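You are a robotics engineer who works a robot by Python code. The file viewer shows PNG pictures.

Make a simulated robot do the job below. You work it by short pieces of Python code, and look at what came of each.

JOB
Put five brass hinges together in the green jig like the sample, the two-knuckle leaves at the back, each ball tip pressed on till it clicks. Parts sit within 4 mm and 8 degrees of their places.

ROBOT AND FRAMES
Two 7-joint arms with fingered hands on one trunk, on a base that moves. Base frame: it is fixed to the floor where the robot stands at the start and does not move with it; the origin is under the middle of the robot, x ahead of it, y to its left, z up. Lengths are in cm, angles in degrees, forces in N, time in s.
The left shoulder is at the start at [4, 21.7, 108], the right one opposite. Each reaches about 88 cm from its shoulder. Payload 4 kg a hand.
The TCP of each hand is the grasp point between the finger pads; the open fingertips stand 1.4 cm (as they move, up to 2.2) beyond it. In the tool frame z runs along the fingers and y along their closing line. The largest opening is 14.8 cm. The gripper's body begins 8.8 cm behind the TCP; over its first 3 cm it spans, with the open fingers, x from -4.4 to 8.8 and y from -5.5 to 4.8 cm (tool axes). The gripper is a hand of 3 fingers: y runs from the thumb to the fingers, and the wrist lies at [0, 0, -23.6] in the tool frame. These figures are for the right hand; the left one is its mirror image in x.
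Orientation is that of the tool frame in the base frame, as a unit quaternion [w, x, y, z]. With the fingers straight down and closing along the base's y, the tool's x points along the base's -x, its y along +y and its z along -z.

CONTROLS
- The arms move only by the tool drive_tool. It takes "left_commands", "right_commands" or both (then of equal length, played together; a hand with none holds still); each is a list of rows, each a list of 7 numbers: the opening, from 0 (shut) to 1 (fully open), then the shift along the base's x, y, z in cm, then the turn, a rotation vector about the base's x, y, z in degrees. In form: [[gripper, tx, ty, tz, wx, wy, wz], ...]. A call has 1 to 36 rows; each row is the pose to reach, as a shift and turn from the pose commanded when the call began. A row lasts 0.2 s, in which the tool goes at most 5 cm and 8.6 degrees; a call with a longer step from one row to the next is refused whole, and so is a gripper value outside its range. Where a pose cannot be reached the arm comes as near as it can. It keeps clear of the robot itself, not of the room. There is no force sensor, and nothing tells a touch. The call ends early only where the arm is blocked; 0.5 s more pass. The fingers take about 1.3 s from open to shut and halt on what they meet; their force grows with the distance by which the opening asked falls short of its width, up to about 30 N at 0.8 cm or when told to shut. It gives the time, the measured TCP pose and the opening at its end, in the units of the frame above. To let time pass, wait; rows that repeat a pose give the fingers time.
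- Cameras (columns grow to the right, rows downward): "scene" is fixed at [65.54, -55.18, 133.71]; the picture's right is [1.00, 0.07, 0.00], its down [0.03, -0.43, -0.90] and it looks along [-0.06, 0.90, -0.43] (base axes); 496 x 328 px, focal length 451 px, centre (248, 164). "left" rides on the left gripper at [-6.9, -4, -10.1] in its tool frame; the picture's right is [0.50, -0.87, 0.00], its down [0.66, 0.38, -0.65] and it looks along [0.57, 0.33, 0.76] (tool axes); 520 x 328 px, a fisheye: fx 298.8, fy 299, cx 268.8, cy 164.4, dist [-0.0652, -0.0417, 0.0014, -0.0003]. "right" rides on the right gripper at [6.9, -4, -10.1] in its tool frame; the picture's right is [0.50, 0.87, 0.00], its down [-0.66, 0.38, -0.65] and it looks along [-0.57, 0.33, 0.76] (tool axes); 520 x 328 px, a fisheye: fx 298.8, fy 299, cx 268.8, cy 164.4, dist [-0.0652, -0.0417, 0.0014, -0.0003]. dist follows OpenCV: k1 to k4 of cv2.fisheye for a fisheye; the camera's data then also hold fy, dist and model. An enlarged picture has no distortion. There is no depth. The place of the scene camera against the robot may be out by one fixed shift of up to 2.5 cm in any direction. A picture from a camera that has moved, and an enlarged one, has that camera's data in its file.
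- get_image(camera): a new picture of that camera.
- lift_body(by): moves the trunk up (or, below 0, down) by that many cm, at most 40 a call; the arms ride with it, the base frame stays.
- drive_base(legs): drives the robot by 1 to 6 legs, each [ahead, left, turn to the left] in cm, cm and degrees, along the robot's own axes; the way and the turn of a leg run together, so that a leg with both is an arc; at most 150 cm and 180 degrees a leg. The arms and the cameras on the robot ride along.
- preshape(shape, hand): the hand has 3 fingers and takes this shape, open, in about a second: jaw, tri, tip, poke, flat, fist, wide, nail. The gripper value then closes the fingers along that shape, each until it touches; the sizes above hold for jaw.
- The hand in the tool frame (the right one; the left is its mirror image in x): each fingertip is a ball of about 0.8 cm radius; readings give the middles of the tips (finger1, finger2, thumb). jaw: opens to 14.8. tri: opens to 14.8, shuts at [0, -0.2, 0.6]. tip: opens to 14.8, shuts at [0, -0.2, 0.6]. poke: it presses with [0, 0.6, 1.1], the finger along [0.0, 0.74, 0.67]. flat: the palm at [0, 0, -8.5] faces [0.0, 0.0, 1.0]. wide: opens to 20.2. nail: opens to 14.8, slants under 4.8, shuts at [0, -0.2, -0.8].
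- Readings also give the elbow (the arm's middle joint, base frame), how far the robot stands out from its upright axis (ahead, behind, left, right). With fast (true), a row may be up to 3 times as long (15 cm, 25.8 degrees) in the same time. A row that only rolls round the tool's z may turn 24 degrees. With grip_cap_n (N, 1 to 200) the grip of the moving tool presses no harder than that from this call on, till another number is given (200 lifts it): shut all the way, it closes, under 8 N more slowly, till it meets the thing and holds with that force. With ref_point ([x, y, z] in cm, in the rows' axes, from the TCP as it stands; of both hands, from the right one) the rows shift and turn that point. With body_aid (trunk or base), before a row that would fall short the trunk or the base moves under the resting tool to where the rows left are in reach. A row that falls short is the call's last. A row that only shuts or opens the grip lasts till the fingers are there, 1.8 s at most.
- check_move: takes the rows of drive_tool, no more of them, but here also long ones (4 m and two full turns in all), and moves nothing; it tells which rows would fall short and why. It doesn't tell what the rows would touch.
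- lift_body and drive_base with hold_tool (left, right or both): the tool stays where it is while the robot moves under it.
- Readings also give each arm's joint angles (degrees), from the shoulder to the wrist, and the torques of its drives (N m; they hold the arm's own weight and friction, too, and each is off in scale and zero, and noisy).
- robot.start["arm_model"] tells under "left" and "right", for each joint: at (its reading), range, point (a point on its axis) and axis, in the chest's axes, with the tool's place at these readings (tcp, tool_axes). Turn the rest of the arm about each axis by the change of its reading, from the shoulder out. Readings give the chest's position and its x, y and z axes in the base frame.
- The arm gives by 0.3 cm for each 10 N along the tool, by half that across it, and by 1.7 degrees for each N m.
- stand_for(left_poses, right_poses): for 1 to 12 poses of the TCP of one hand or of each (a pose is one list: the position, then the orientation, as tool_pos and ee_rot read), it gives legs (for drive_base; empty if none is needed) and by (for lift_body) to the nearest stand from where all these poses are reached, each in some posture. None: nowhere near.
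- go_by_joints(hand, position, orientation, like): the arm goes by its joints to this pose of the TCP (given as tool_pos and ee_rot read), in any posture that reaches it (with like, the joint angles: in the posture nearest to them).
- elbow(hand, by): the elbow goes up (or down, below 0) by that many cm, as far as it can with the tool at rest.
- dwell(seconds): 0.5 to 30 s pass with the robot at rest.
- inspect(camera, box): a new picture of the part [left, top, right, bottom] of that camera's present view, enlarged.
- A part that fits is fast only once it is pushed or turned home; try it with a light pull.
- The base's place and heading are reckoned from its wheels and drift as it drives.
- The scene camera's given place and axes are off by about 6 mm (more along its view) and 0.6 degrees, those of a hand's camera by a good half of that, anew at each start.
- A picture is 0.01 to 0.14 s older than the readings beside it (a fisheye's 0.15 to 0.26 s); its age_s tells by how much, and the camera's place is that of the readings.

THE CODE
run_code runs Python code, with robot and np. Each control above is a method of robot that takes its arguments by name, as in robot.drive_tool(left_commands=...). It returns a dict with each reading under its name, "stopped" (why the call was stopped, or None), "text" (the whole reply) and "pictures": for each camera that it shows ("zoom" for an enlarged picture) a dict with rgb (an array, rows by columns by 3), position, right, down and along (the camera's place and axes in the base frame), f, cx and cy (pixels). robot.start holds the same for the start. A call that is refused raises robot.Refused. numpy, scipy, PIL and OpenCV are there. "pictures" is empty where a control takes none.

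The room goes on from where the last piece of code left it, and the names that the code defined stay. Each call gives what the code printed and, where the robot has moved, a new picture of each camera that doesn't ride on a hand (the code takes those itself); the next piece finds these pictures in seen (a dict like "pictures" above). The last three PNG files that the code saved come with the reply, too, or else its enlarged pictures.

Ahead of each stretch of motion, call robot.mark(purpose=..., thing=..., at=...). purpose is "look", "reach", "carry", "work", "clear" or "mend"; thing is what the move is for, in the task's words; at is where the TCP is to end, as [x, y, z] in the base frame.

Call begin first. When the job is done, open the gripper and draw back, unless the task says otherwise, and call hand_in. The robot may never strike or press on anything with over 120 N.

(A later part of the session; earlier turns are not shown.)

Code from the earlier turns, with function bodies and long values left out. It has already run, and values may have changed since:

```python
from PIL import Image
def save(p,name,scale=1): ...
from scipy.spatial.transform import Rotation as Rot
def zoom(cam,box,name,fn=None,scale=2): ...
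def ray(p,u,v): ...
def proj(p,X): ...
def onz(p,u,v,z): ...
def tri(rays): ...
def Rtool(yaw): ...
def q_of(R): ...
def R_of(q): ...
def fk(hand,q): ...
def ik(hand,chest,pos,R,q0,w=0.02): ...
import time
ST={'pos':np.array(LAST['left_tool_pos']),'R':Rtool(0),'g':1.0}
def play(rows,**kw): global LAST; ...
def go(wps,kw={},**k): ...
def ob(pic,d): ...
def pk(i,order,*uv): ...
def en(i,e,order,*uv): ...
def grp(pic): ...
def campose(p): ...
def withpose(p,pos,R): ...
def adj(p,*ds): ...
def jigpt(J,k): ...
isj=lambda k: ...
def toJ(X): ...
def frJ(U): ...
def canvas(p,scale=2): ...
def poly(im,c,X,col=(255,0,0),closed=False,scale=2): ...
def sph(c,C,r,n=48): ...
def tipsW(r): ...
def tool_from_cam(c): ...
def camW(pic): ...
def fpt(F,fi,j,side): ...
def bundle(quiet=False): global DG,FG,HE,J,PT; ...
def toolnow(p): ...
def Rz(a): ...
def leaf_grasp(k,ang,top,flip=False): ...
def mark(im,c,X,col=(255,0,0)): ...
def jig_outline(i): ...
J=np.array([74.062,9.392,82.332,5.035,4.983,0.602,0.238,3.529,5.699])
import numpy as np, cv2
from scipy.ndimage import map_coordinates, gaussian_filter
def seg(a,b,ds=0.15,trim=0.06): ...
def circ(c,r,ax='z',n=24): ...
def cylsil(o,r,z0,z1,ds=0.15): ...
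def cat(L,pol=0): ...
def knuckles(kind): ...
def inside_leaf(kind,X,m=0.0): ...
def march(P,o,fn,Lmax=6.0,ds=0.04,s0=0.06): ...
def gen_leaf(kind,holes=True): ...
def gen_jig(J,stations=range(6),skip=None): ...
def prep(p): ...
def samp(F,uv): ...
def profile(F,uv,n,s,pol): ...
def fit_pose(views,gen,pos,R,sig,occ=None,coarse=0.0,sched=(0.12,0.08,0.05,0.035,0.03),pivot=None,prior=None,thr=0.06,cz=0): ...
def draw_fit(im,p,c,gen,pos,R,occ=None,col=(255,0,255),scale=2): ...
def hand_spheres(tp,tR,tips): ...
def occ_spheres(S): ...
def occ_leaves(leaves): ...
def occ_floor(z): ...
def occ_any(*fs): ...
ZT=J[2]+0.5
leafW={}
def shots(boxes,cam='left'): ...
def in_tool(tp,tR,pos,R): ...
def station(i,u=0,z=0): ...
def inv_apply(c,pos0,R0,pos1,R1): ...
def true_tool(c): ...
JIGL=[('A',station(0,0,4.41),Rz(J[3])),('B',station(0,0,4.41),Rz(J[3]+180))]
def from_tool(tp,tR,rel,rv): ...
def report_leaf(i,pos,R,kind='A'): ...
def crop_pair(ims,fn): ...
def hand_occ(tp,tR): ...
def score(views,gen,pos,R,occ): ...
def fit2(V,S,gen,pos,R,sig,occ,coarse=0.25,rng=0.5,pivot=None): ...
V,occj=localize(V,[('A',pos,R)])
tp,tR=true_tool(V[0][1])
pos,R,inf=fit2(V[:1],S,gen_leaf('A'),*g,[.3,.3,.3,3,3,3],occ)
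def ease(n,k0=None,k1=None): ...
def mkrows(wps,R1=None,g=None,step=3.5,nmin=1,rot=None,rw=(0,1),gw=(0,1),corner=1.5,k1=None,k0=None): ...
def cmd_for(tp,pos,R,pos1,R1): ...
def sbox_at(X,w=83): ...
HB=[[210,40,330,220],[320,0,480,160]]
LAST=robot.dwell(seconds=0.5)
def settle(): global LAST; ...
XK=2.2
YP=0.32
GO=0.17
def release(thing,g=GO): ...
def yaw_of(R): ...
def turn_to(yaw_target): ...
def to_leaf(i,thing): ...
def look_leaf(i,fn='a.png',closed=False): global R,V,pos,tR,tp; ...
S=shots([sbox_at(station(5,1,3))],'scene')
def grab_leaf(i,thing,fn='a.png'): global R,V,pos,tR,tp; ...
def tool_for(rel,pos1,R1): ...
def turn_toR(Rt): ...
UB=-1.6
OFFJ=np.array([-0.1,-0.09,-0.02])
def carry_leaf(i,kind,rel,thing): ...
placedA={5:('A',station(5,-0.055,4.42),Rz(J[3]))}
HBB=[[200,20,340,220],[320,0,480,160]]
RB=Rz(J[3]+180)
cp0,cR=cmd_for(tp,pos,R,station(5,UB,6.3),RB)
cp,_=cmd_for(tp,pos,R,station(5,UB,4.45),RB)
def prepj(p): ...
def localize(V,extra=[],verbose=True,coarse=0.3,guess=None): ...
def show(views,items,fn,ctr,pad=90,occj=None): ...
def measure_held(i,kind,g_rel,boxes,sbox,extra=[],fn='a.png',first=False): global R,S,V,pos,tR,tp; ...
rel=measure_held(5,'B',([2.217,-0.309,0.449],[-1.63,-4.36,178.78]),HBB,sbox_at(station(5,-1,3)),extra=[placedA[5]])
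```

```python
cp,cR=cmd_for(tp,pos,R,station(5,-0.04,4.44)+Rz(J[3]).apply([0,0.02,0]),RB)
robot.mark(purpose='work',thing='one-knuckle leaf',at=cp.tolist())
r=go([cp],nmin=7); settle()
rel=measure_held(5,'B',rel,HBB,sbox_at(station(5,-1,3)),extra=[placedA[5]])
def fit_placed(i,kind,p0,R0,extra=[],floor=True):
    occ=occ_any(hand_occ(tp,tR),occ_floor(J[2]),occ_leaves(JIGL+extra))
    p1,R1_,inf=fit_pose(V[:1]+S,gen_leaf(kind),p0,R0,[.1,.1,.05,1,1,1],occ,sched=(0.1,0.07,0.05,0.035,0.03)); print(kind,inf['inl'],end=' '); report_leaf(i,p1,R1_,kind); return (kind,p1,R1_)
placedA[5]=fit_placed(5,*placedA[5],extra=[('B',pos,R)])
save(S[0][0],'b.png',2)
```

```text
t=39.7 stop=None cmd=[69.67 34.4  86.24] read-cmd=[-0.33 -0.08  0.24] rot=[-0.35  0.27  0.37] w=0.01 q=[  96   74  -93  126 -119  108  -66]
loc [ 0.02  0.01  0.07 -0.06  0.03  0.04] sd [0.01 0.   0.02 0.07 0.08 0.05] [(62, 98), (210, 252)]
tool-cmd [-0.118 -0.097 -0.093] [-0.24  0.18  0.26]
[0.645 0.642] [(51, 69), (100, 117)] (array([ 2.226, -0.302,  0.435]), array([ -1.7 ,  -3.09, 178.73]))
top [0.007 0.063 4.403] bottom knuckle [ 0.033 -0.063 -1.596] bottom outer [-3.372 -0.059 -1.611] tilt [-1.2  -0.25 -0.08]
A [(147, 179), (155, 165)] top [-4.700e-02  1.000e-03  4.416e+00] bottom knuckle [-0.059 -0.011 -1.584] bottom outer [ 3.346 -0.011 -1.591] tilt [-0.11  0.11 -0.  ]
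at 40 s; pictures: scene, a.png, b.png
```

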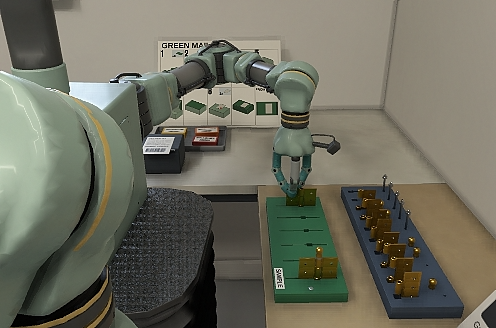

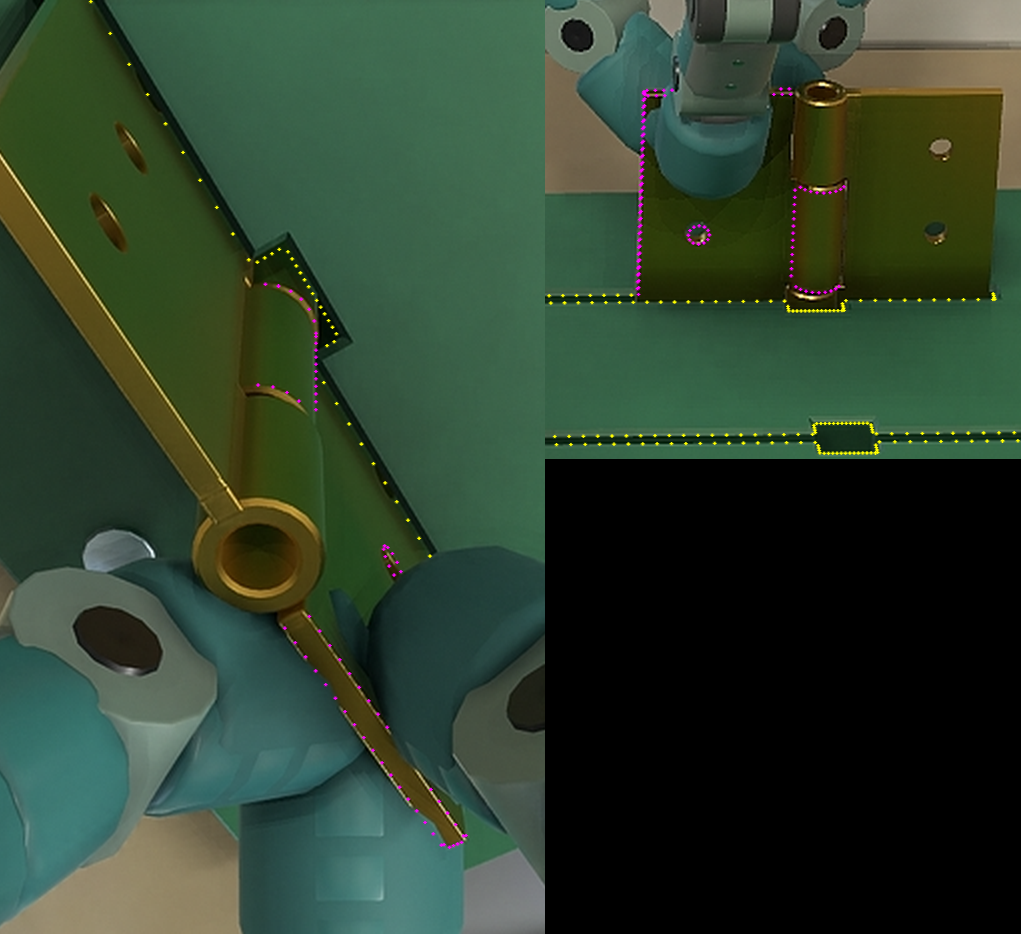

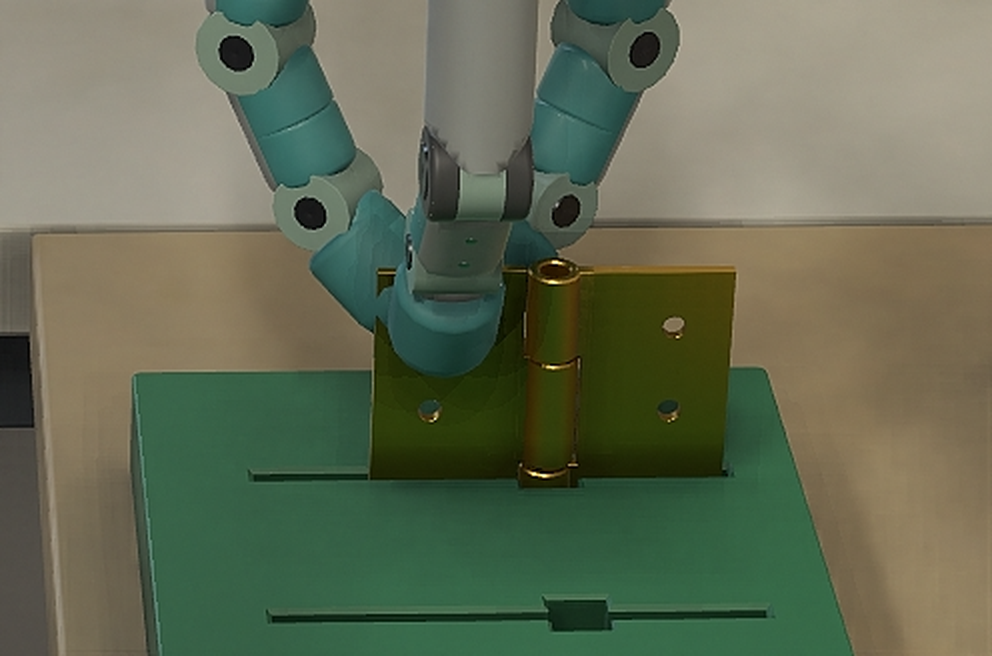

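```python
def release(thing,g=GO,pre=None):
    robot.mark(purpose='clear',thing=thing,at=(ST['pos']+[0,0,4]).tolist())
    if pre is None: return play([[g,0,0,0,0,0,0]])
    d=[float(x) for x in pre]
    return play([[ST['g'],*d,0,0,0],[g,*d,0,0,0]])
def check_pair(i,fn='b.png'):
    S=shots([sbox_at(station(i,0,3))],'scene'); out=[]
    for kind,Rl in (('A',Rz(J[3])),('B',RB)):
        other=('B',station(i,0,4.41),RB) if kind=='A' else ('A',station(i,0,4.41),Rz(J[3]))
        occ=occ_any(occ_floor(J[2]),occ_leaves([other]+JIGL))
        p1,R1_,inf=fit_pose(S,gen_leaf(kind),station(i,0,4.41),Rl,[.2,.03,.1,.5,1,.5],occ,coarse=0.09); print(kind,inf['inl'],end=' '); report_leaf(i,p1,R1_,kind); out.append((kind,p1,R1_))
    save(S[0][0],fn,1.5); return out
placedB={}
release('one-knuckle leaf',pre=Rz(J[3]).apply([-0.05,-0.03,0]))
to_leaf(7,'two-knuckle leaf')
look_leaf(7)
placedA[5],placedB[5]=check_pair(5)
```

```text
t=41.5 stop=None cmd=[69.63 34.37 86.24] read-cmd=[-0.14 -0.24  0.19] rot=[-0.23  0.16  0.37] w=2.48 q=[  96   73  -93  127 -119  108  -65]
t=44.6 stop=None cmd=[86.87 33.42 89.47] read-cmd=[-0.13 -0.09  0.15] rot=[-0.23  0.1   0.33] w=2.47 q=[ 100   50  -96   88 -120  112  -84]
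leaf [-0.3   0.05  0.15 -0.02  0.05  0.23] [(170, 240)] (array([-2.343, -0.332, -1.947]), array([ 0.24, -0.12, -0.14])) camdata-cmd [-0.3   0.05  0.09]
A [(153, 165)] top [-0.059  0.005  4.422] bottom knuckle [-0.066  0.011 -1.578] bottom outer [ 3.339e+00  2.000e-03 -1.582e+00] tilt [ 0.06  0.07 -0.16]
B [(168, 181)] top [ 0.012 -0.006  4.291] bottom knuckle [ 0.053  0.018 -1.709] bottom outer [-3.352  0.026 -1.733] tilt [ 0.23 -0.39 -0.14]
at 45 s; pictures: scene, a.png, b.png
```

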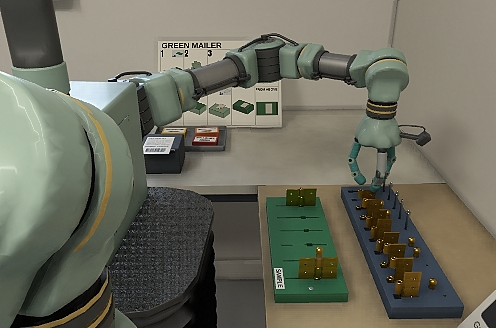

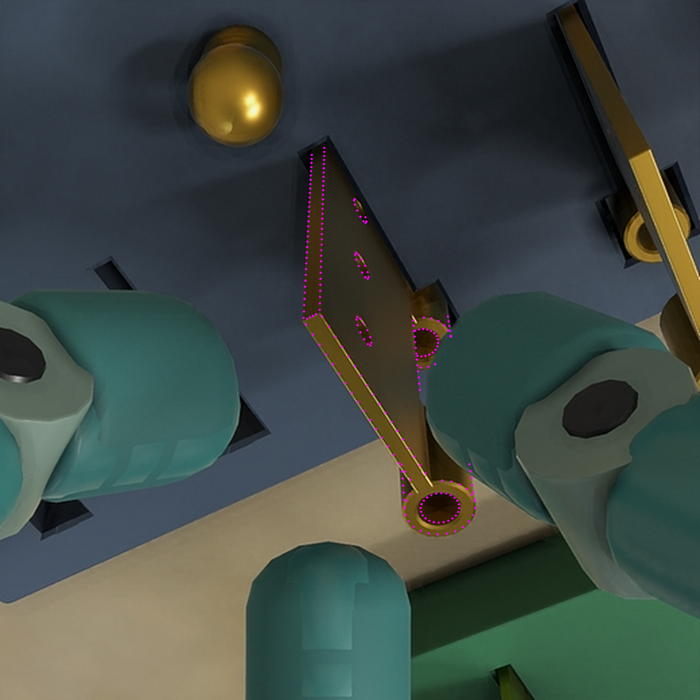

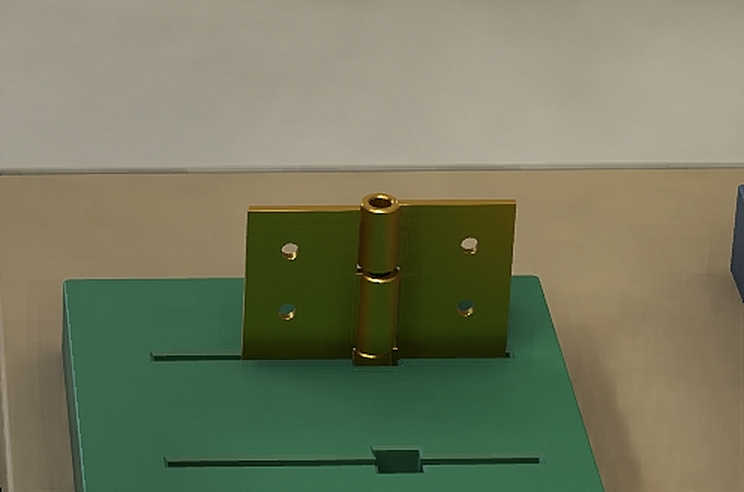

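```python
def unbias(rel,s=0.11):
    cam=np.array([6.4,-3.7,9.4]); d=rel[0]-cam; return (rel[0]+d/np.linalg.norm(d)*s,rel[1])
def carry_leaf(i,kind,rel,thing,h=0.7):
    Rl=Rz(J[3]+(180 if kind=='B' else 0)); T,Rt=tool_for(rel,station(i,UB if kind=='B' else 0,6.0+h),Rl)
    H=T-OFFJ; P0=ST['pos'].copy(); zt=P0[2]+6.8
    robot.mark(purpose='carry',thing=thing,at=(H-[0,0,1.58+h]).tolist())
    rv=turn_toR(Rt); big=np.linalg.norm(rv)>45
    r=go([[P0[0],P0[1],zt],[H[0],H[1],zt],H],rot=rv,rw=(0.16,0.9) if big else (0.25,0.8),corner=[3.0,2.5],step=2.6,k0=4); settle(); print(r['left_fingertips'],r['left_elbow'])
def others(): return list(placedA.values())+list(placedB.values())
rel=unbias(grab_leaf(7,'two-knuckle leaf','b.png'))
carry_leaf(4,'A',rel,'two-knuckle leaf')
rel=measure_held(4,'A',rel,HB,sbox_at(station(4,1,3)),extra=others(),first=True)
```

```text
t=47.8 stop=None cmd=[86.73 33.38 87.23] read-cmd=[-0.22  0.02  0.24] rot=[0.06 0.38 0.01] w=0.17 q=[  97   50  -96   89 -121  109  -82]
[[-0.54, 0.42, 0.45], [0.66, 0.42, 0.6], [-0.02, -0.98, 0.57]] [62.67, 48.05, 110.9]
held [ 0.13 -0.03 -0.18 -0.67 -0.2  -0.06] [(133, 174)] (array([-2.074, -0.357,  0.325]), array([-0.7 , -0.09, -0.06]))
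t=50.9 stop=None cmd=[74.45 29.83 88.64] read-cmd=[-0.24 -0.17  0.2 ] rot=[0.21 0.35 0.27] w=0.11 q=[  99   60  -93  120 -121  113  -62]
[[-0.54, 0.42, 0.45], [0.55, 0.39, 0.61], [0.05, -0.86, 0.63]] [57.72, 51.94, 111.38]
loc [-0.03  0.18  0.01 -0.06  0.06  0.05] sd [0.01 0.01 0.02 0.06 0.08 0.04] [(55, 71), (308, 336)]
tool-cmd [-0.074 -0.272 -0.026] [0.36 0.33 0.25]
[0.437 0.566] [(141, 214), (227, 269)] (array([-2.141, -0.282,  0.278]), array([-0.08, -1.47,  0.72]))
top [ 0.018 -0.149  6.734] bottom knuckle [ 0.132 -0.041  0.736] bottom outer [3.536 0.018 0.802] tilt [ 1.02 -1.09  1.02]
at 51 s; pictures: scene, b.png, a.png
```

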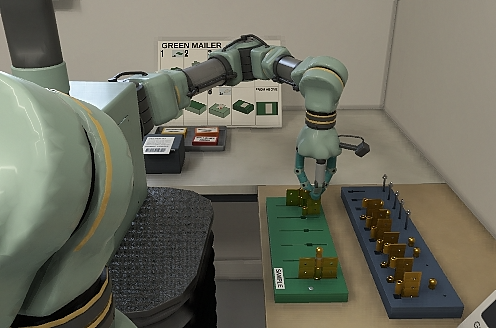

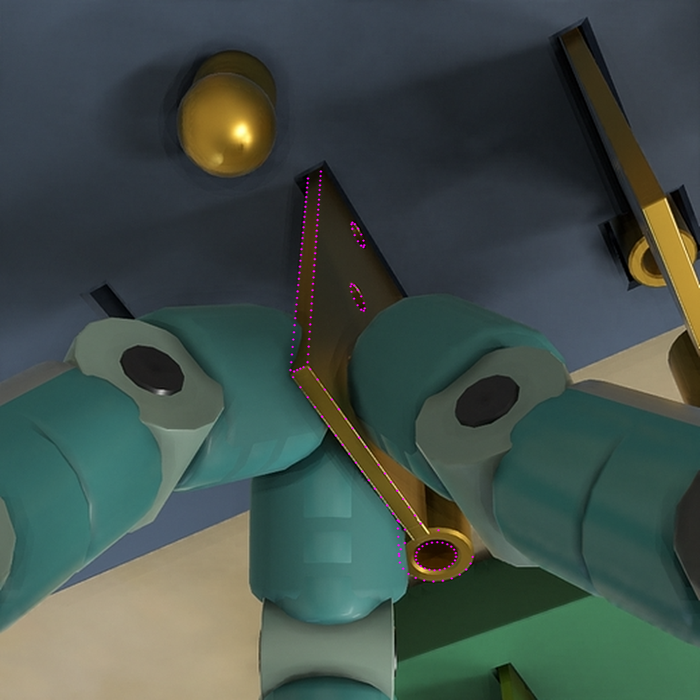

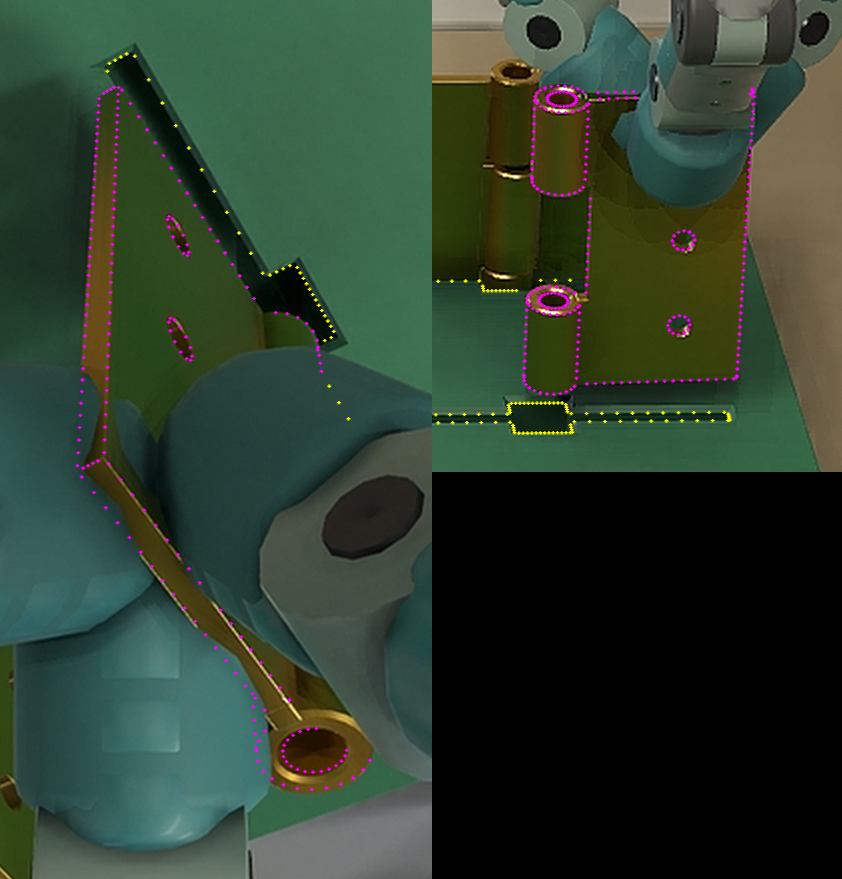

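```python
def insert_to(i,kind,ztop,u=None,zmid=None,thing=None,nmin=6):
    Rl=Rz(J[3]+(180 if kind=='B' else 0)); u=(UB if kind=='B' else 0.0) if u is None else u
    cp,cR=cmd_for(tp,pos,R,station(i,u,ztop),Rl); w=[cp]
    if zmid is not None: w=[cmd_for(tp,pos,R,station(i,u,zmid),Rl)[0],cp]
    robot.mark(purpose='carry',thing=thing or ('two-knuckle leaf' if kind=='A' else 'one-knuckle leaf'),at=(cp+[0,0,4.43-ztop]).tolist())
    go(w,R1=cR,nmin=nmin,rw=(0,0.45),corner=0.12); settle()
def meas(i,kind,rel,first=False):
    return measure_held(i,kind,rel,HB if kind=='A' else HBB,sbox_at(station(i,1 if kind=='A' else -1,3)),extra=others(),first=first)
insert_to(4,'A',5.7,zmid=6.3)
rel=meas(4,'A',rel)
```

```text
t=53.0 stop=None cmd=[74.42 29.94 87.56] read-cmd=[-0.37 -0.07  0.22] rot=[ 0.14 -0.01  0.14] w=0.11 q=[  98   60  -93  120 -120  111  -63]
loc [ 0.01  0.12  0.08 -0.05  0.05  0.06] sd [0.01 0.01 0.02 0.07 0.07 0.04] [(33, 67), (280, 330)]
tool-cmd [-0.111 -0.213 -0.104] [ 0.11 -0.06  0.24]
[0.579 0.58 ] [(124, 179), (211, 234)] (array([-2.103, -0.286,  0.333]), array([ 0.08, -1.52,  0.17]))
top [4.000e-03 6.000e-02 5.665e+00] bottom knuckle [ 0.047  0.045 -0.335] bottom outer [ 3.452  0.012 -0.311] tilt [-0.15 -0.41 -0.55]
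at 53 s; pictures: scene, a.png
```

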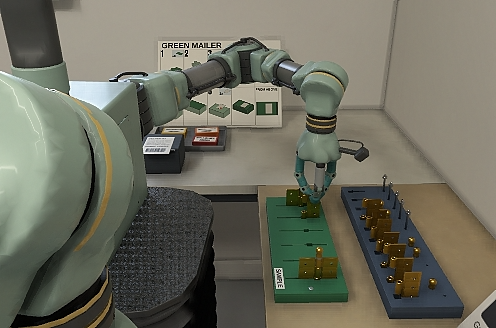

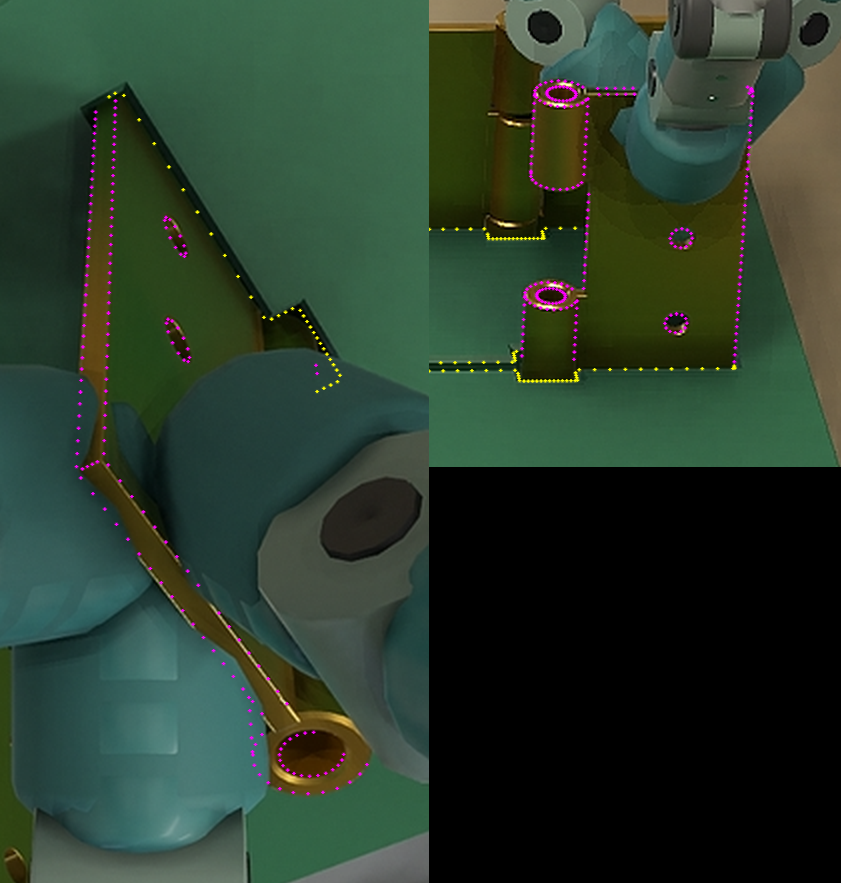

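```python
def home_A(i):
    d=toJ(pos)-[0,i*J[4],0]; b=toJ(pos+R.apply([0,0,-6]))-[0,i*J[4],0]
    sh=Rz(J[3]).apply([-(d[0]+b[0])/2*0.5,-(d[1]+b[1])/2*0.5,4.44-d[2]])
    robot.mark(purpose='carry',thing='two-knuckle leaf',at=(ST['pos']+sh).tolist())
    go([ST['pos']+sh],nmin=4)
def scene_leaf(i,kind,u=0,z=4.42):
    S=shots([sbox_at(station(i,0,3))],'scene'); tp=ST['pos']+OFFJ
    occ=occ_any(occ_floor(J[2]),hand_occ(tp,ST['R']),occ_leaves(JIGL))
    p1,R1_,inf=fit_pose(S,gen_leaf(kind),station(i,u,z),Rz(J[3]+(180 if kind=='B' else 0)),[.2,.03,.2,.5,2,.5],occ,coarse=0.09,cz=0.2); print(kind,inf['inl'],end=' '); report_leaf(i,p1,R1_,kind); return (kind,p1,R1_),S
home_A(4)
a,S=scene_leaf(4,'A')
assert abs(toJ(a[1])[2]-4.42)<0.2
release('two-knuckle leaf')
leafW[5]=('B',leafW[5][1],Rz(5.5))
to_leaf(5,'one-knuckle leaf')
look_leaf(5)
placedA[4],S=scene_leaf(4,'A'); save(S[0][0],'b.png',1.5)
```

```text
t=54.6 stop=None cmd=[74.41 29.91 86.33] read-cmd=[-0.12 -0.26  0.14] rot=[ 0.14 -0.01  0.14] w=0.11 q=[  96   60  -94  120 -121  110  -62]
A [(184, 200)] top [ 2.700e-02 -2.000e-03  4.515e+00] bottom knuckle [ 0.071  0.039 -1.485] bottom outer [ 3.476  0.035 -1.46 ] tilt [ 0.4  -0.42 -0.07]
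t=55.9 stop=None cmd=[74.41 29.91 86.33] read-cmd=[-0.11 -0.26  0.16] rot=[ 0.14 -0.01  0.14] w=2.43 q=[  96   60  -94  120 -121  110  -62]
t=61.9 stop=None cmd=[87.63 24.61 89.47] read-cmd=[-0.13 -0.16  0.29] rot=[-0.12  0.11  0.23] w=2.43 q=[  86   39  -73   89 -142  131   97]
leaf [ 0.   -0.08  0.07  2.91  0.58 -0.78] [(146, 202)] (array([ 2.281, -0.328, -2.029]), array([ -0.46,   4.69, 178.93])) camdata-cmd [-0.07 -0.12  0.1 ]
A [(227, 234)] top [ 5.000e-02 -4.000e-03  4.437e+00] bottom knuckle [ 0.059  0.033 -1.563] bottom outer [ 3.464  0.013 -1.558] tilt [ 0.36 -0.09 -0.34]
at 62 s; pictures: scene, a.png, b.png
```

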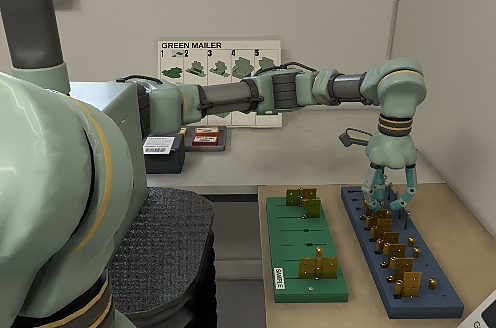

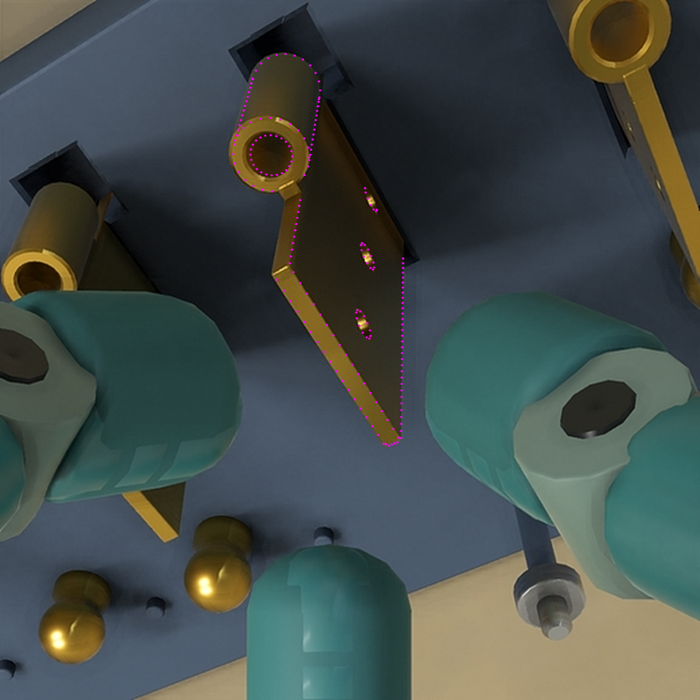

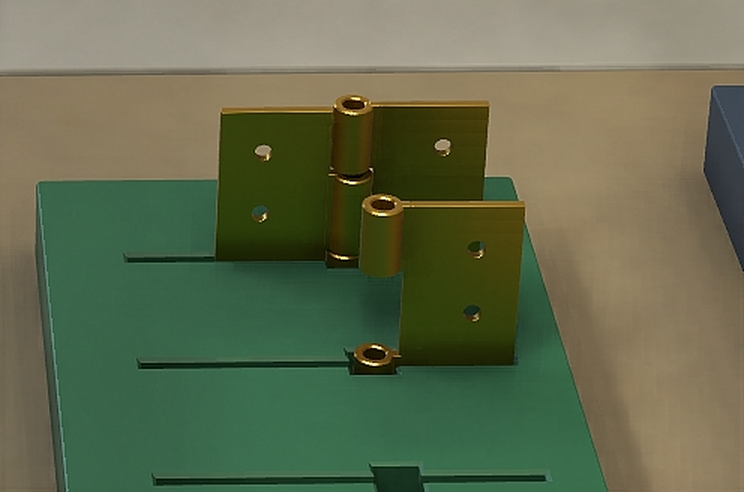

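```python
def grab_leaf(i,thing,fn='a.png'):
    global tp,tR,pos,R,V
    kind=leafW[i][0]; flip=kind=='B'
    ang=yaw_of(R*Rtool(0)); Rg=Rtool(ang+(180 if flip else 0))
    G=pos+R.apply([XK,0,-1.0])+Rz(ang).apply([0,(YP-0.03)*(-1 if flip else 1),0.6])
    d=G-tp; cR=Rg*tR.inv()*ST['R']; cp=ST['pos']+d
    robot.mark(purpose='reach',thing=thing,at=cp.tolist())
    rows=mkrows([cp+[0,0,1.6],cp],R1=cR,nmin=5,rw=(0,0.6),corner=0.4,k1=1.5)
    rows.append([0.0,*rows[-1][1:]])
    r=play(rows,grip_cap_n=15); settle(); print(LAST['left_fingertips'],LAST['left_grip_width'])
    V=shots([[185,40,355,230]]); tp,tR=true_tool(V[0][1]); occ=occ_any(hand_occ(tp,tR),occ_floor(ZT))
    rel0=in_tool(G,Rg,pos,R); g=from_tool(tp,tR,rel0[0]+[0,0,0.15],rel0[1])
    pos,R,inf=fit_pose(V,gen_leaf(kind),*g,[.3,.3,.08,2,1,2],occ,coarse=0.25,sched=(0.15,0.1,0.07,0.05,0.035,0.03))
    rel=in_tool(tp,tR,pos,R); print('held',inf['x'].round(2),inf['inl'],rel)
    p,c=V[0]; im=canvas(p); draw_fit(im,p,c,gen_leaf(kind),pos,R,occ); Image.fromarray(im).resize((600,600),Image.LANCZOS).save(fn)
    return rel
OFFJ=np.array([-0.1,-0.17,-0.04])
rel=unbias(grab_leaf(5,'one-knuckle leaf','b.png'),0.15)
carry_leaf(4,'B',rel,'one-knuckle leaf')
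rel=meas(4,'B',rel,True)
```

```text
t=65.0 stop=None cmd=[87.54 24.65 87.03] read-cmd=[-0.19 -0.28  0.15] rot=[-0.06  0.11  0.32] w=0.06 q=[  83   40  -72   90 -142  129   97]
[[-0.7, 0.55, 0.51], [0.45, 0.5, 0.47], [0.05, -0.8, 0.61]] 0.01
held [-0.07 -0.06  0.1   0.68 -0.55 -0.09] [(120, 164)] (array([ 2.272, -0.185,  0.657]), array([  0.45,   5.62, 179.83]))
t=72.0 stop=None cmd=[68.54 29.22 88.37] read-cmd=[-0.23 -0.12  0.32] rot=[0.06 0.36 0.03] w=0.02 q=[ 104   62  -98  134 -120  113  -51]
[[-0.7, 0.55, 0.51], [0.45, 0.5, 0.47], [0.05, -0.8, 0.61]] [55.72, 52.87, 112.12]
loc [-0.    0.04 -0.12 -0.11  0.01  0.01] sd [0.01 0.01 0.01 0.05 0.09 0.05] [(76, 104), (163, 186)]
tool-cmd [-0.095 -0.214  0.08 ] [0.07 0.16 0.03]
[0.526 0.523] [(88, 194), (183, 247)] (array([ 2.241, -0.135,  0.547]), array([  -0.63,   -4.06, -178.74]))
top [-1.569 -0.046  6.831] bottom knuckle [-1.594  0.064  0.832] bottom outer [-4.999 -0.014  0.845] tilt [1.06 0.23 1.32]
at 73 s; pictures: scene, b.png, a.png
```

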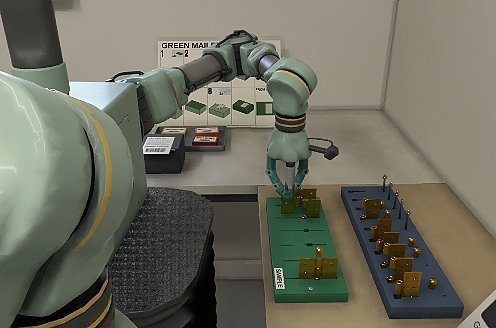

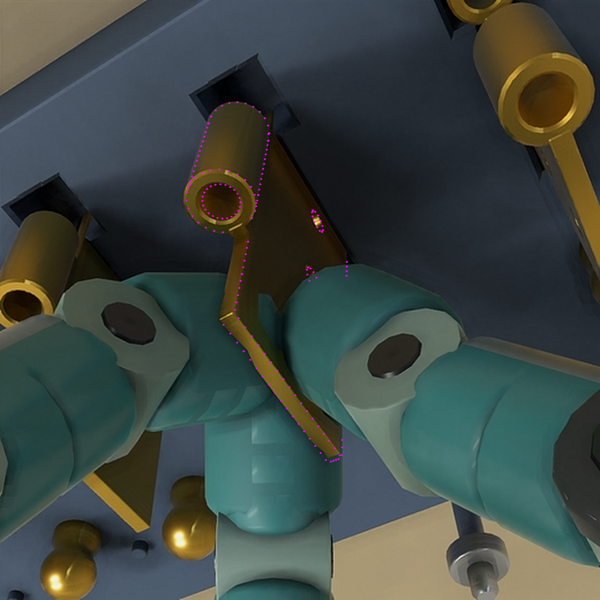

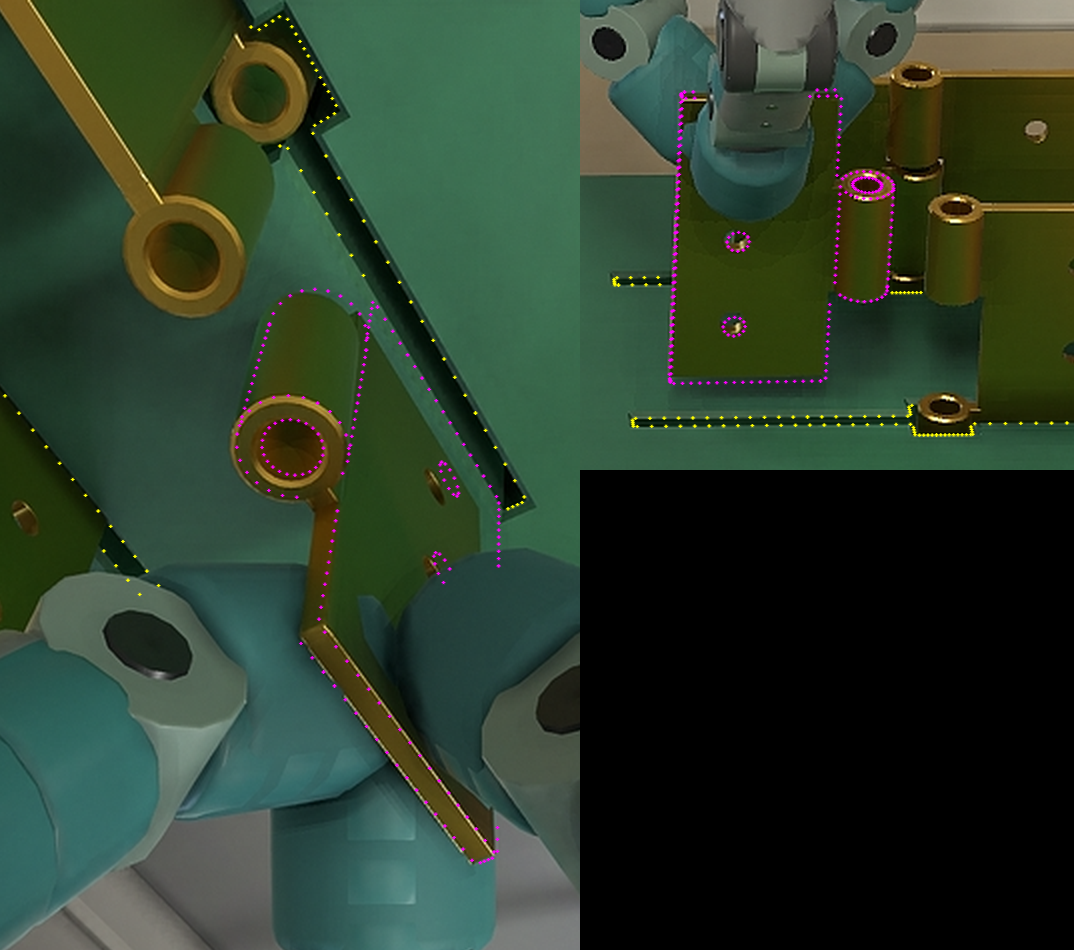

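```python
def brass(views):
    out=[]
    for p,c in views:
        if '_b' not in p:
            F=prep(p); p['_b']=np.stack([(F[...,0]-F[...,2])*1.2,F.mean(-1)*0.7,(F[...,0]-F[...,1])*1.2],-1)
        out.append(({'rgb':p['rgb'],'_f':p['_b']},c))
    return out
def measure_held(i,kind,g_rel,boxes,sbox,extra=[],fn='a.png',first=False,reuse=False):
    global tp,tR,pos,R,V,S
    V=shots(boxes); S=shots([sbox],'scene') if sbox else []
    tp=ST['pos']+OFFJ; tR=true_tool(V[0][1])[1]; g=from_tool(tp,tR,*g_rel)
    V,occj=localize(V,extra+[(kind,*g)],guess=tp); tp,tR=true_tool(V[0][1]); print('tool-cmd',(tp-ST['pos']).round(3),np.degrees((tR*ST['R'].inv()).as_rotvec()).round(2))
    g=from_tool(tp,tR,*g_rel); occ=occ_any(hand_occ(tp,tR),occ_floor(J[2]),occ_leaves(JIGL+extra)); gen=gen_leaf(kind)
    W=brass(V[:1]+S); cands=[]; piv=tp+[0,0,-0.5]+Rz(J[3]).apply([0,-0.3,0])
    for a in ((-4.5,-3,-1.5,0,1.5,3,4.5) if first else (-1.2,0,1.2)):
        D=Rot.from_rotvec(np.radians(a)*Rz(J[3]).apply([1,0,0]))
        cands.append(fit_pose(W,gen,piv+D.apply(g[0]-piv),D*g[1],[.15,.15,.15,2,2,2],occ,sched=(0.14,0.1,0.07,0.05,0.035,0.03),pivot=piv))
    sc_=[score(W,gen,c_[0],c_[1],occ) for c_ in cands]; pos,R,inf=cands[int(np.argmax(sc_))]
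    rel=in_tool(tp,tR,pos,R); print(np.round(sc_,2),inf['inl'],rel); report_leaf(i,pos,R,kind)
    show(V[:1]+S,[(gen,pos,R,occ,(255,0,255)),(gen_jig(J),J[:3],Rz(J[3]),occj,(255,255,0))],fn,pos+R.apply([[x,0,z] for x in((-0.5,3.4) if kind=='A' else (-1,3.4)) for z in(0,-6.5)]),pad=60)
    return rel
t0=time.time(); rel=meas(4,'B',rel,True); print(time.time()-t0)
```

```text
loc [-0.01  0.04 -0.12 -0.1   0.01  0.01] sd [0.01 0.01 0.01 0.05 0.09 0.05] [(78, 104), (162, 186)]
tool-cmd [-0.095 -0.213  0.079] [0.06 0.16 0.03]
[0.43 0.44 0.48 0.58 0.58 0.58 0.58] [(152, 192), (220, 247)] (array([ 2.229, -0.208,  0.546]), array([  0.19,   0.37, 179.48]))
top [-1.58  -0.119  6.824] bottom knuckle [-1.58   0.239  0.835] bottom outer [-4.984  0.264  0.836] tilt [ 3.42  0.01 -0.42]
8.83002519607544
at 73 s; pictures: a.png
```

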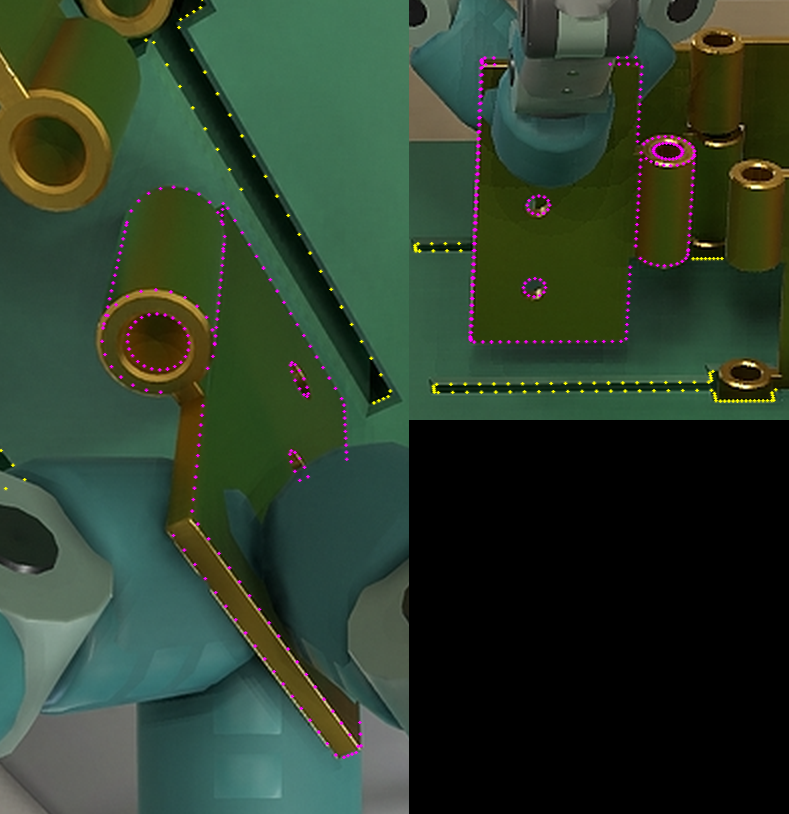

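```python
def insert_to(i,kind,ztop,u=None,zmid=None,thing=None,nmin=6,rw=(0,0.45)):
    Rl=Rz(J[3]+(180 if kind=='B' else 0)); u=(UB if kind=='B' else 0.0) if u is None else u
    cp,cR=cmd_for(tp,pos,R,station(i,u,ztop),Rl); w=[cp]
    if zmid is not None: w=[cmd_for(tp,pos,R,station(i,u,zmid),Rl)[0],cp]
    robot.mark(purpose='carry',thing=thing or ('two-knuckle leaf' if kind=='A' else 'one-knuckle leaf'),at=(cp+[0,0,4.43-ztop]).tolist())
    go(w,R1=cR,nmin=nmin,rw=rw,corner=0.12); settle()
insert_to(4,'B',6.25,nmin=4,rw=(0,1))
rel=meas(4,'B',rel)
```

```text
t=73.5 stop=None cmd=[68.51 29.29 87.79] read-cmd=[-0.24 -0.17  0.33] rot=[0.17 0.05 0.16] w=0.02 q=[ 102   65  -96  134 -119  110  -51]
loc [-0.05  0.06 -0.11 -0.1  -0.01  0.05] sd [0.01 0.01 0.01 0.06 0.09 0.05] [(67, 91), (158, 188)]
tool-cmd [-0.052 -0.226  0.072] [0.17 0.1  0.04]
[0.59 0.59 0.59] [(153, 191), (216, 247)] (array([ 2.212, -0.195,  0.55 ]), array([1.0000e-01, 6.6000e-01, 1.7966e+02]))
top [-1.576e+00 -3.000e-03  6.250e+00] bottom knuckle [-1.562 -0.012  0.25 ] bottom outer [-4.967 -0.024  0.242] tilt [-0.09 -0.13  0.2 ]
at 74 s; pictures: scene, a.png
```

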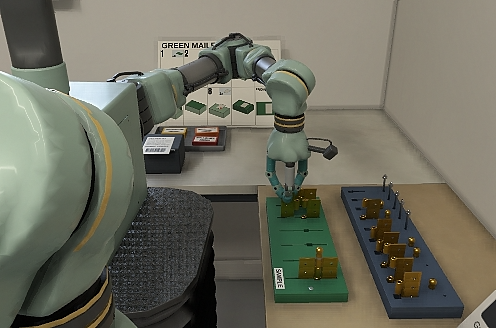

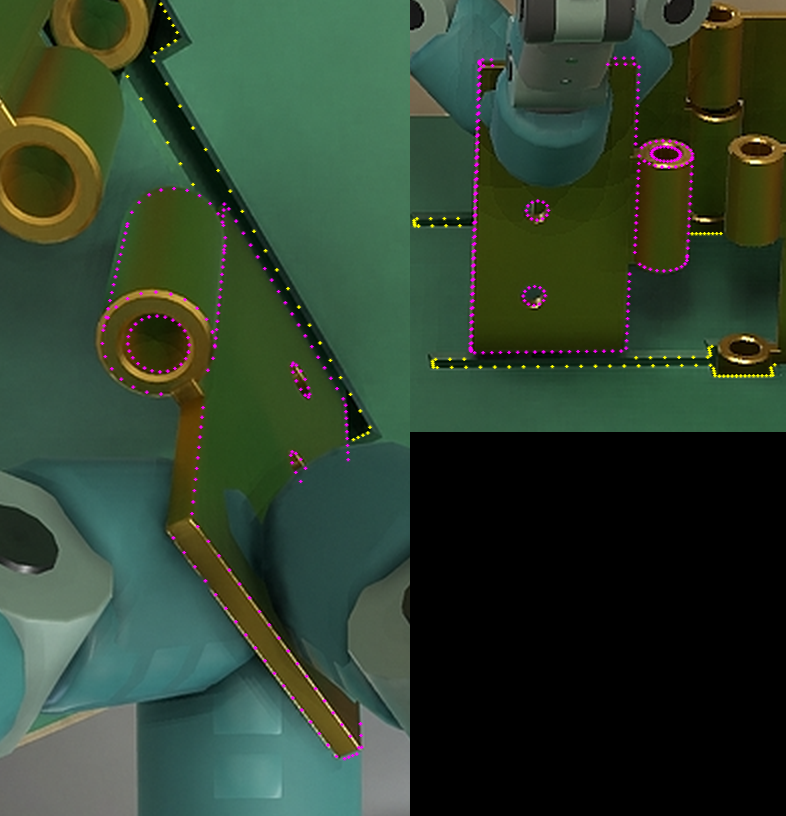

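```python
def lower_B(i):
    d=toJ(pos)-[0,i*J[4],0]; b=toJ(pos+R.apply([1.7,0,-6]))-[0,i*J[4],0]
    sh=Rz(J[3]).apply([0,-b[1],4.45-d[2]])
    robot.mark(purpose='carry',thing='one-knuckle leaf',at=(ST['pos']+sh).tolist())
    go([ST['pos']+sh*[1,1,0.1],ST['pos']+sh],nmin=6,corner=0.1); settle()
def axis_at(leaf,i,z=-3): return toJ(leaf[1]+leaf[2].apply([0,0,z]))-[0,i*J[4],0]
def slide_B(i):
    a=axis_at(placedA[i],i); b=axis_at(('B',pos,R),i)
    sh=Rz(J[3]).apply([a[0]-b[0]-0.05,(a[1]-b[1])*0.5-0.02,a[2]-b[2]+0.03]); print('slide',sh.round(3))
    robot.mark(purpose='work',thing='one-knuckle leaf',at=(ST['pos']+sh).tolist())
    go([ST['pos']+sh*[0.3,1,1],ST['pos']+sh],nmin=7,corner=0.2); settle()
lower_B(4); rel=meas(4,'B',rel)
placedA[4]=fit_placed(4,*placedA[4],extra=[('B',pos,R)])
assert abs(toJ(pos)[2]-4.43)<0.15
slide_B(4); rel=meas(4,'B',rel)
placedA[4]=fit_placed(4,*placedA[4],extra=[('B',pos,R)])
print(axis_at(('B',pos,R),4)-axis_at(placedA[4],4))
```

```text
t=75.4 stop=None cmd=[68.51 29.3  85.99] read-cmd=[-0.25 -0.23  0.21] rot=[0.17 0.05 0.05] w=0.02 q=[  99   65  -97  134 -121  107  -50]
loc [ 0.03  0.06 -0.06 -0.04 -0.01  0.03] sd [0.01 0.01 0.02 0.09 0.09 0.05] [(45, 57), (129, 162)]
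tool-cmd [-0.13  -0.232  0.02 ] [0.07 0.08 0.03]
[0.61 0.61 0.61] [(101, 148), (165, 181)] (array([ 2.216, -0.211,  0.578]), array([5.000e-02, 2.400e-01, 1.793e+02]))
top [-1.651 -0.     4.427] bottom knuckle [-1.632  0.009 -1.573] bottom outer [-5.037  0.019 -1.584] tilt [ 0.08 -0.18 -0.17]
A [(89, 154), (220, 233)] top [0.058 0.027 4.426] bottom knuckle [ 0.041  0.04  -1.574] bottom outer [ 3.446  0.02  -1.584] tilt [ 0.13  0.16 -0.34]
slide [1.635 0.139 0.029]
t=77.7 stop=None cmd=[70.14 29.44 86.02] read-cmd=[-0.2  -0.15  0.21] rot=[0.06 0.05 0.05] w=0.02 q=[  99   64  -97  130 -121  107  -53]
loc [-0.11  0.   -0.06 -0.07 -0.03  0.04] sd [0.01 0.01 0.01 0.06 0.08 0.04] [(51, 136), (168, 210)]
tool-cmd [ 0.005 -0.173  0.023] [ 0.15  0.1  -0.03]
[0.61 0.62 0.62] [(62, 78), (101, 116)] (array([ 2.216, -0.206,  0.519]), array([  0.22,   1.62, 178.86]))
top [0.13  0.044 4.399] bottom knuckle [ 0.135 -0.032 -1.601] bottom outer [-3.269  0.007 -1.604] tilt [-0.72 -0.05 -0.66]
A [(148, 183), (150, 163)] top [0.073 0.016 4.413] bottom knuckle [ 0.059  0.021 -1.587] bottom outer [ 3.464  0.025 -1.595] tilt [0.05 0.13 0.07]
[ 0.0669514  -0.01202047 -0.013701  ]
at 78 s; pictures: scene, a.png
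```

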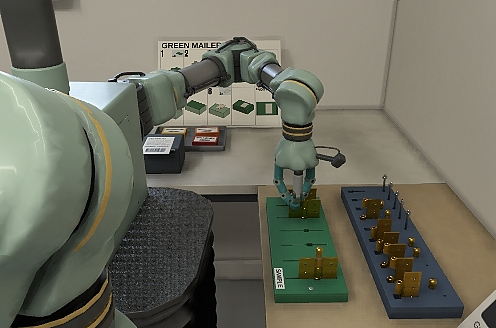

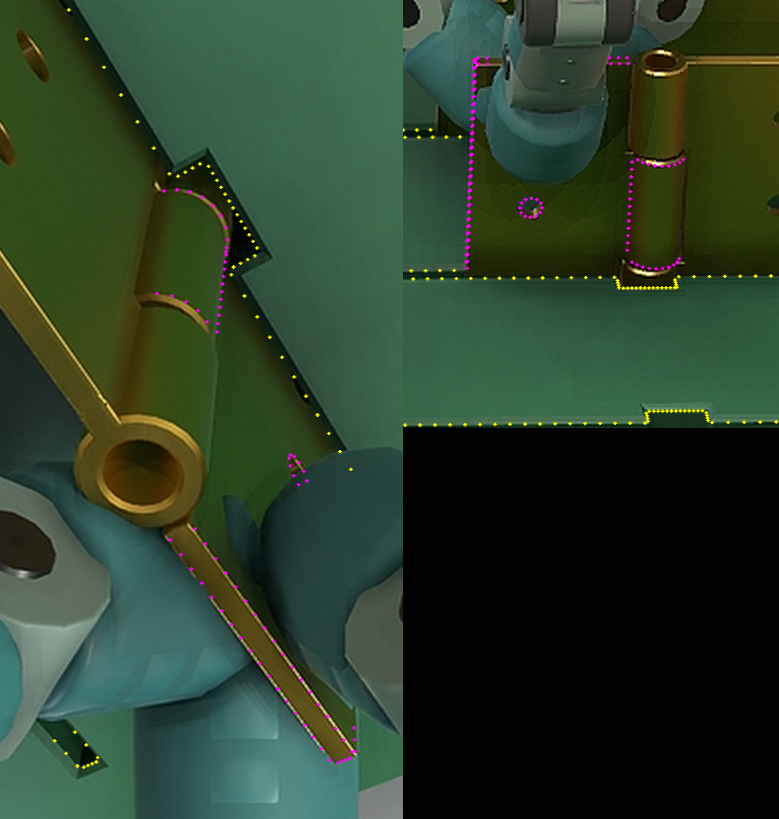

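```python
release('one-knuckle leaf',pre=Rz(J[3]).apply([-0.1,-0.02,0]))
to_leaf(6,'two-knuckle leaf')
look_leaf(6)
placedA[4],placedB[4]=check_pair(4)
print(axis_at(placedB[4],4)-axis_at(placedA[4],4))
```

```text
t=79.5 stop=None cmd=[70.04 29.41 86.02] read-cmd=[-0.11 -0.14  0.26] rot=[0.17 0.05 0.05] w=2.54 q=[  99   64  -97  130 -121  107  -52]
t=82.7 stop=None cmd=[87.22 29.42 89.47] read-cmd=[-0.3  -0.12  0.23] rot=[ 0.22  0.12 -0.02] w=2.59 q=[ 102   46  -99   89 -117  109  -77]
leaf [-0.27  0.08  0.14 -0.07  0.03  0.26] [(194, 235)] (array([-2.271, -0.316, -1.987]), array([-0.33, -0.04,  0.23])) camdata-cmd [-0.35  0.03  0.13]
A [(192, 197)] top [ 5.100e-02 -4.000e-03  4.437e+00] bottom knuckle [ 0.046 -0.003 -1.563] bottom outer [ 3.451 -0.017 -1.566] tilt [ 0.01  0.04 -0.23]
B [(128, 154)] top [ 0.108 -0.012  4.392] bottom knuckle [ 0.13  -0.06  -1.608] bottom outer [-3.275 -0.041 -1.62 ] tilt [-0.46 -0.21 -0.31]
[ 0.07033672 -0.03279305 -0.04450473]
at 83 s; pictures: scene, a.png, b.png
```

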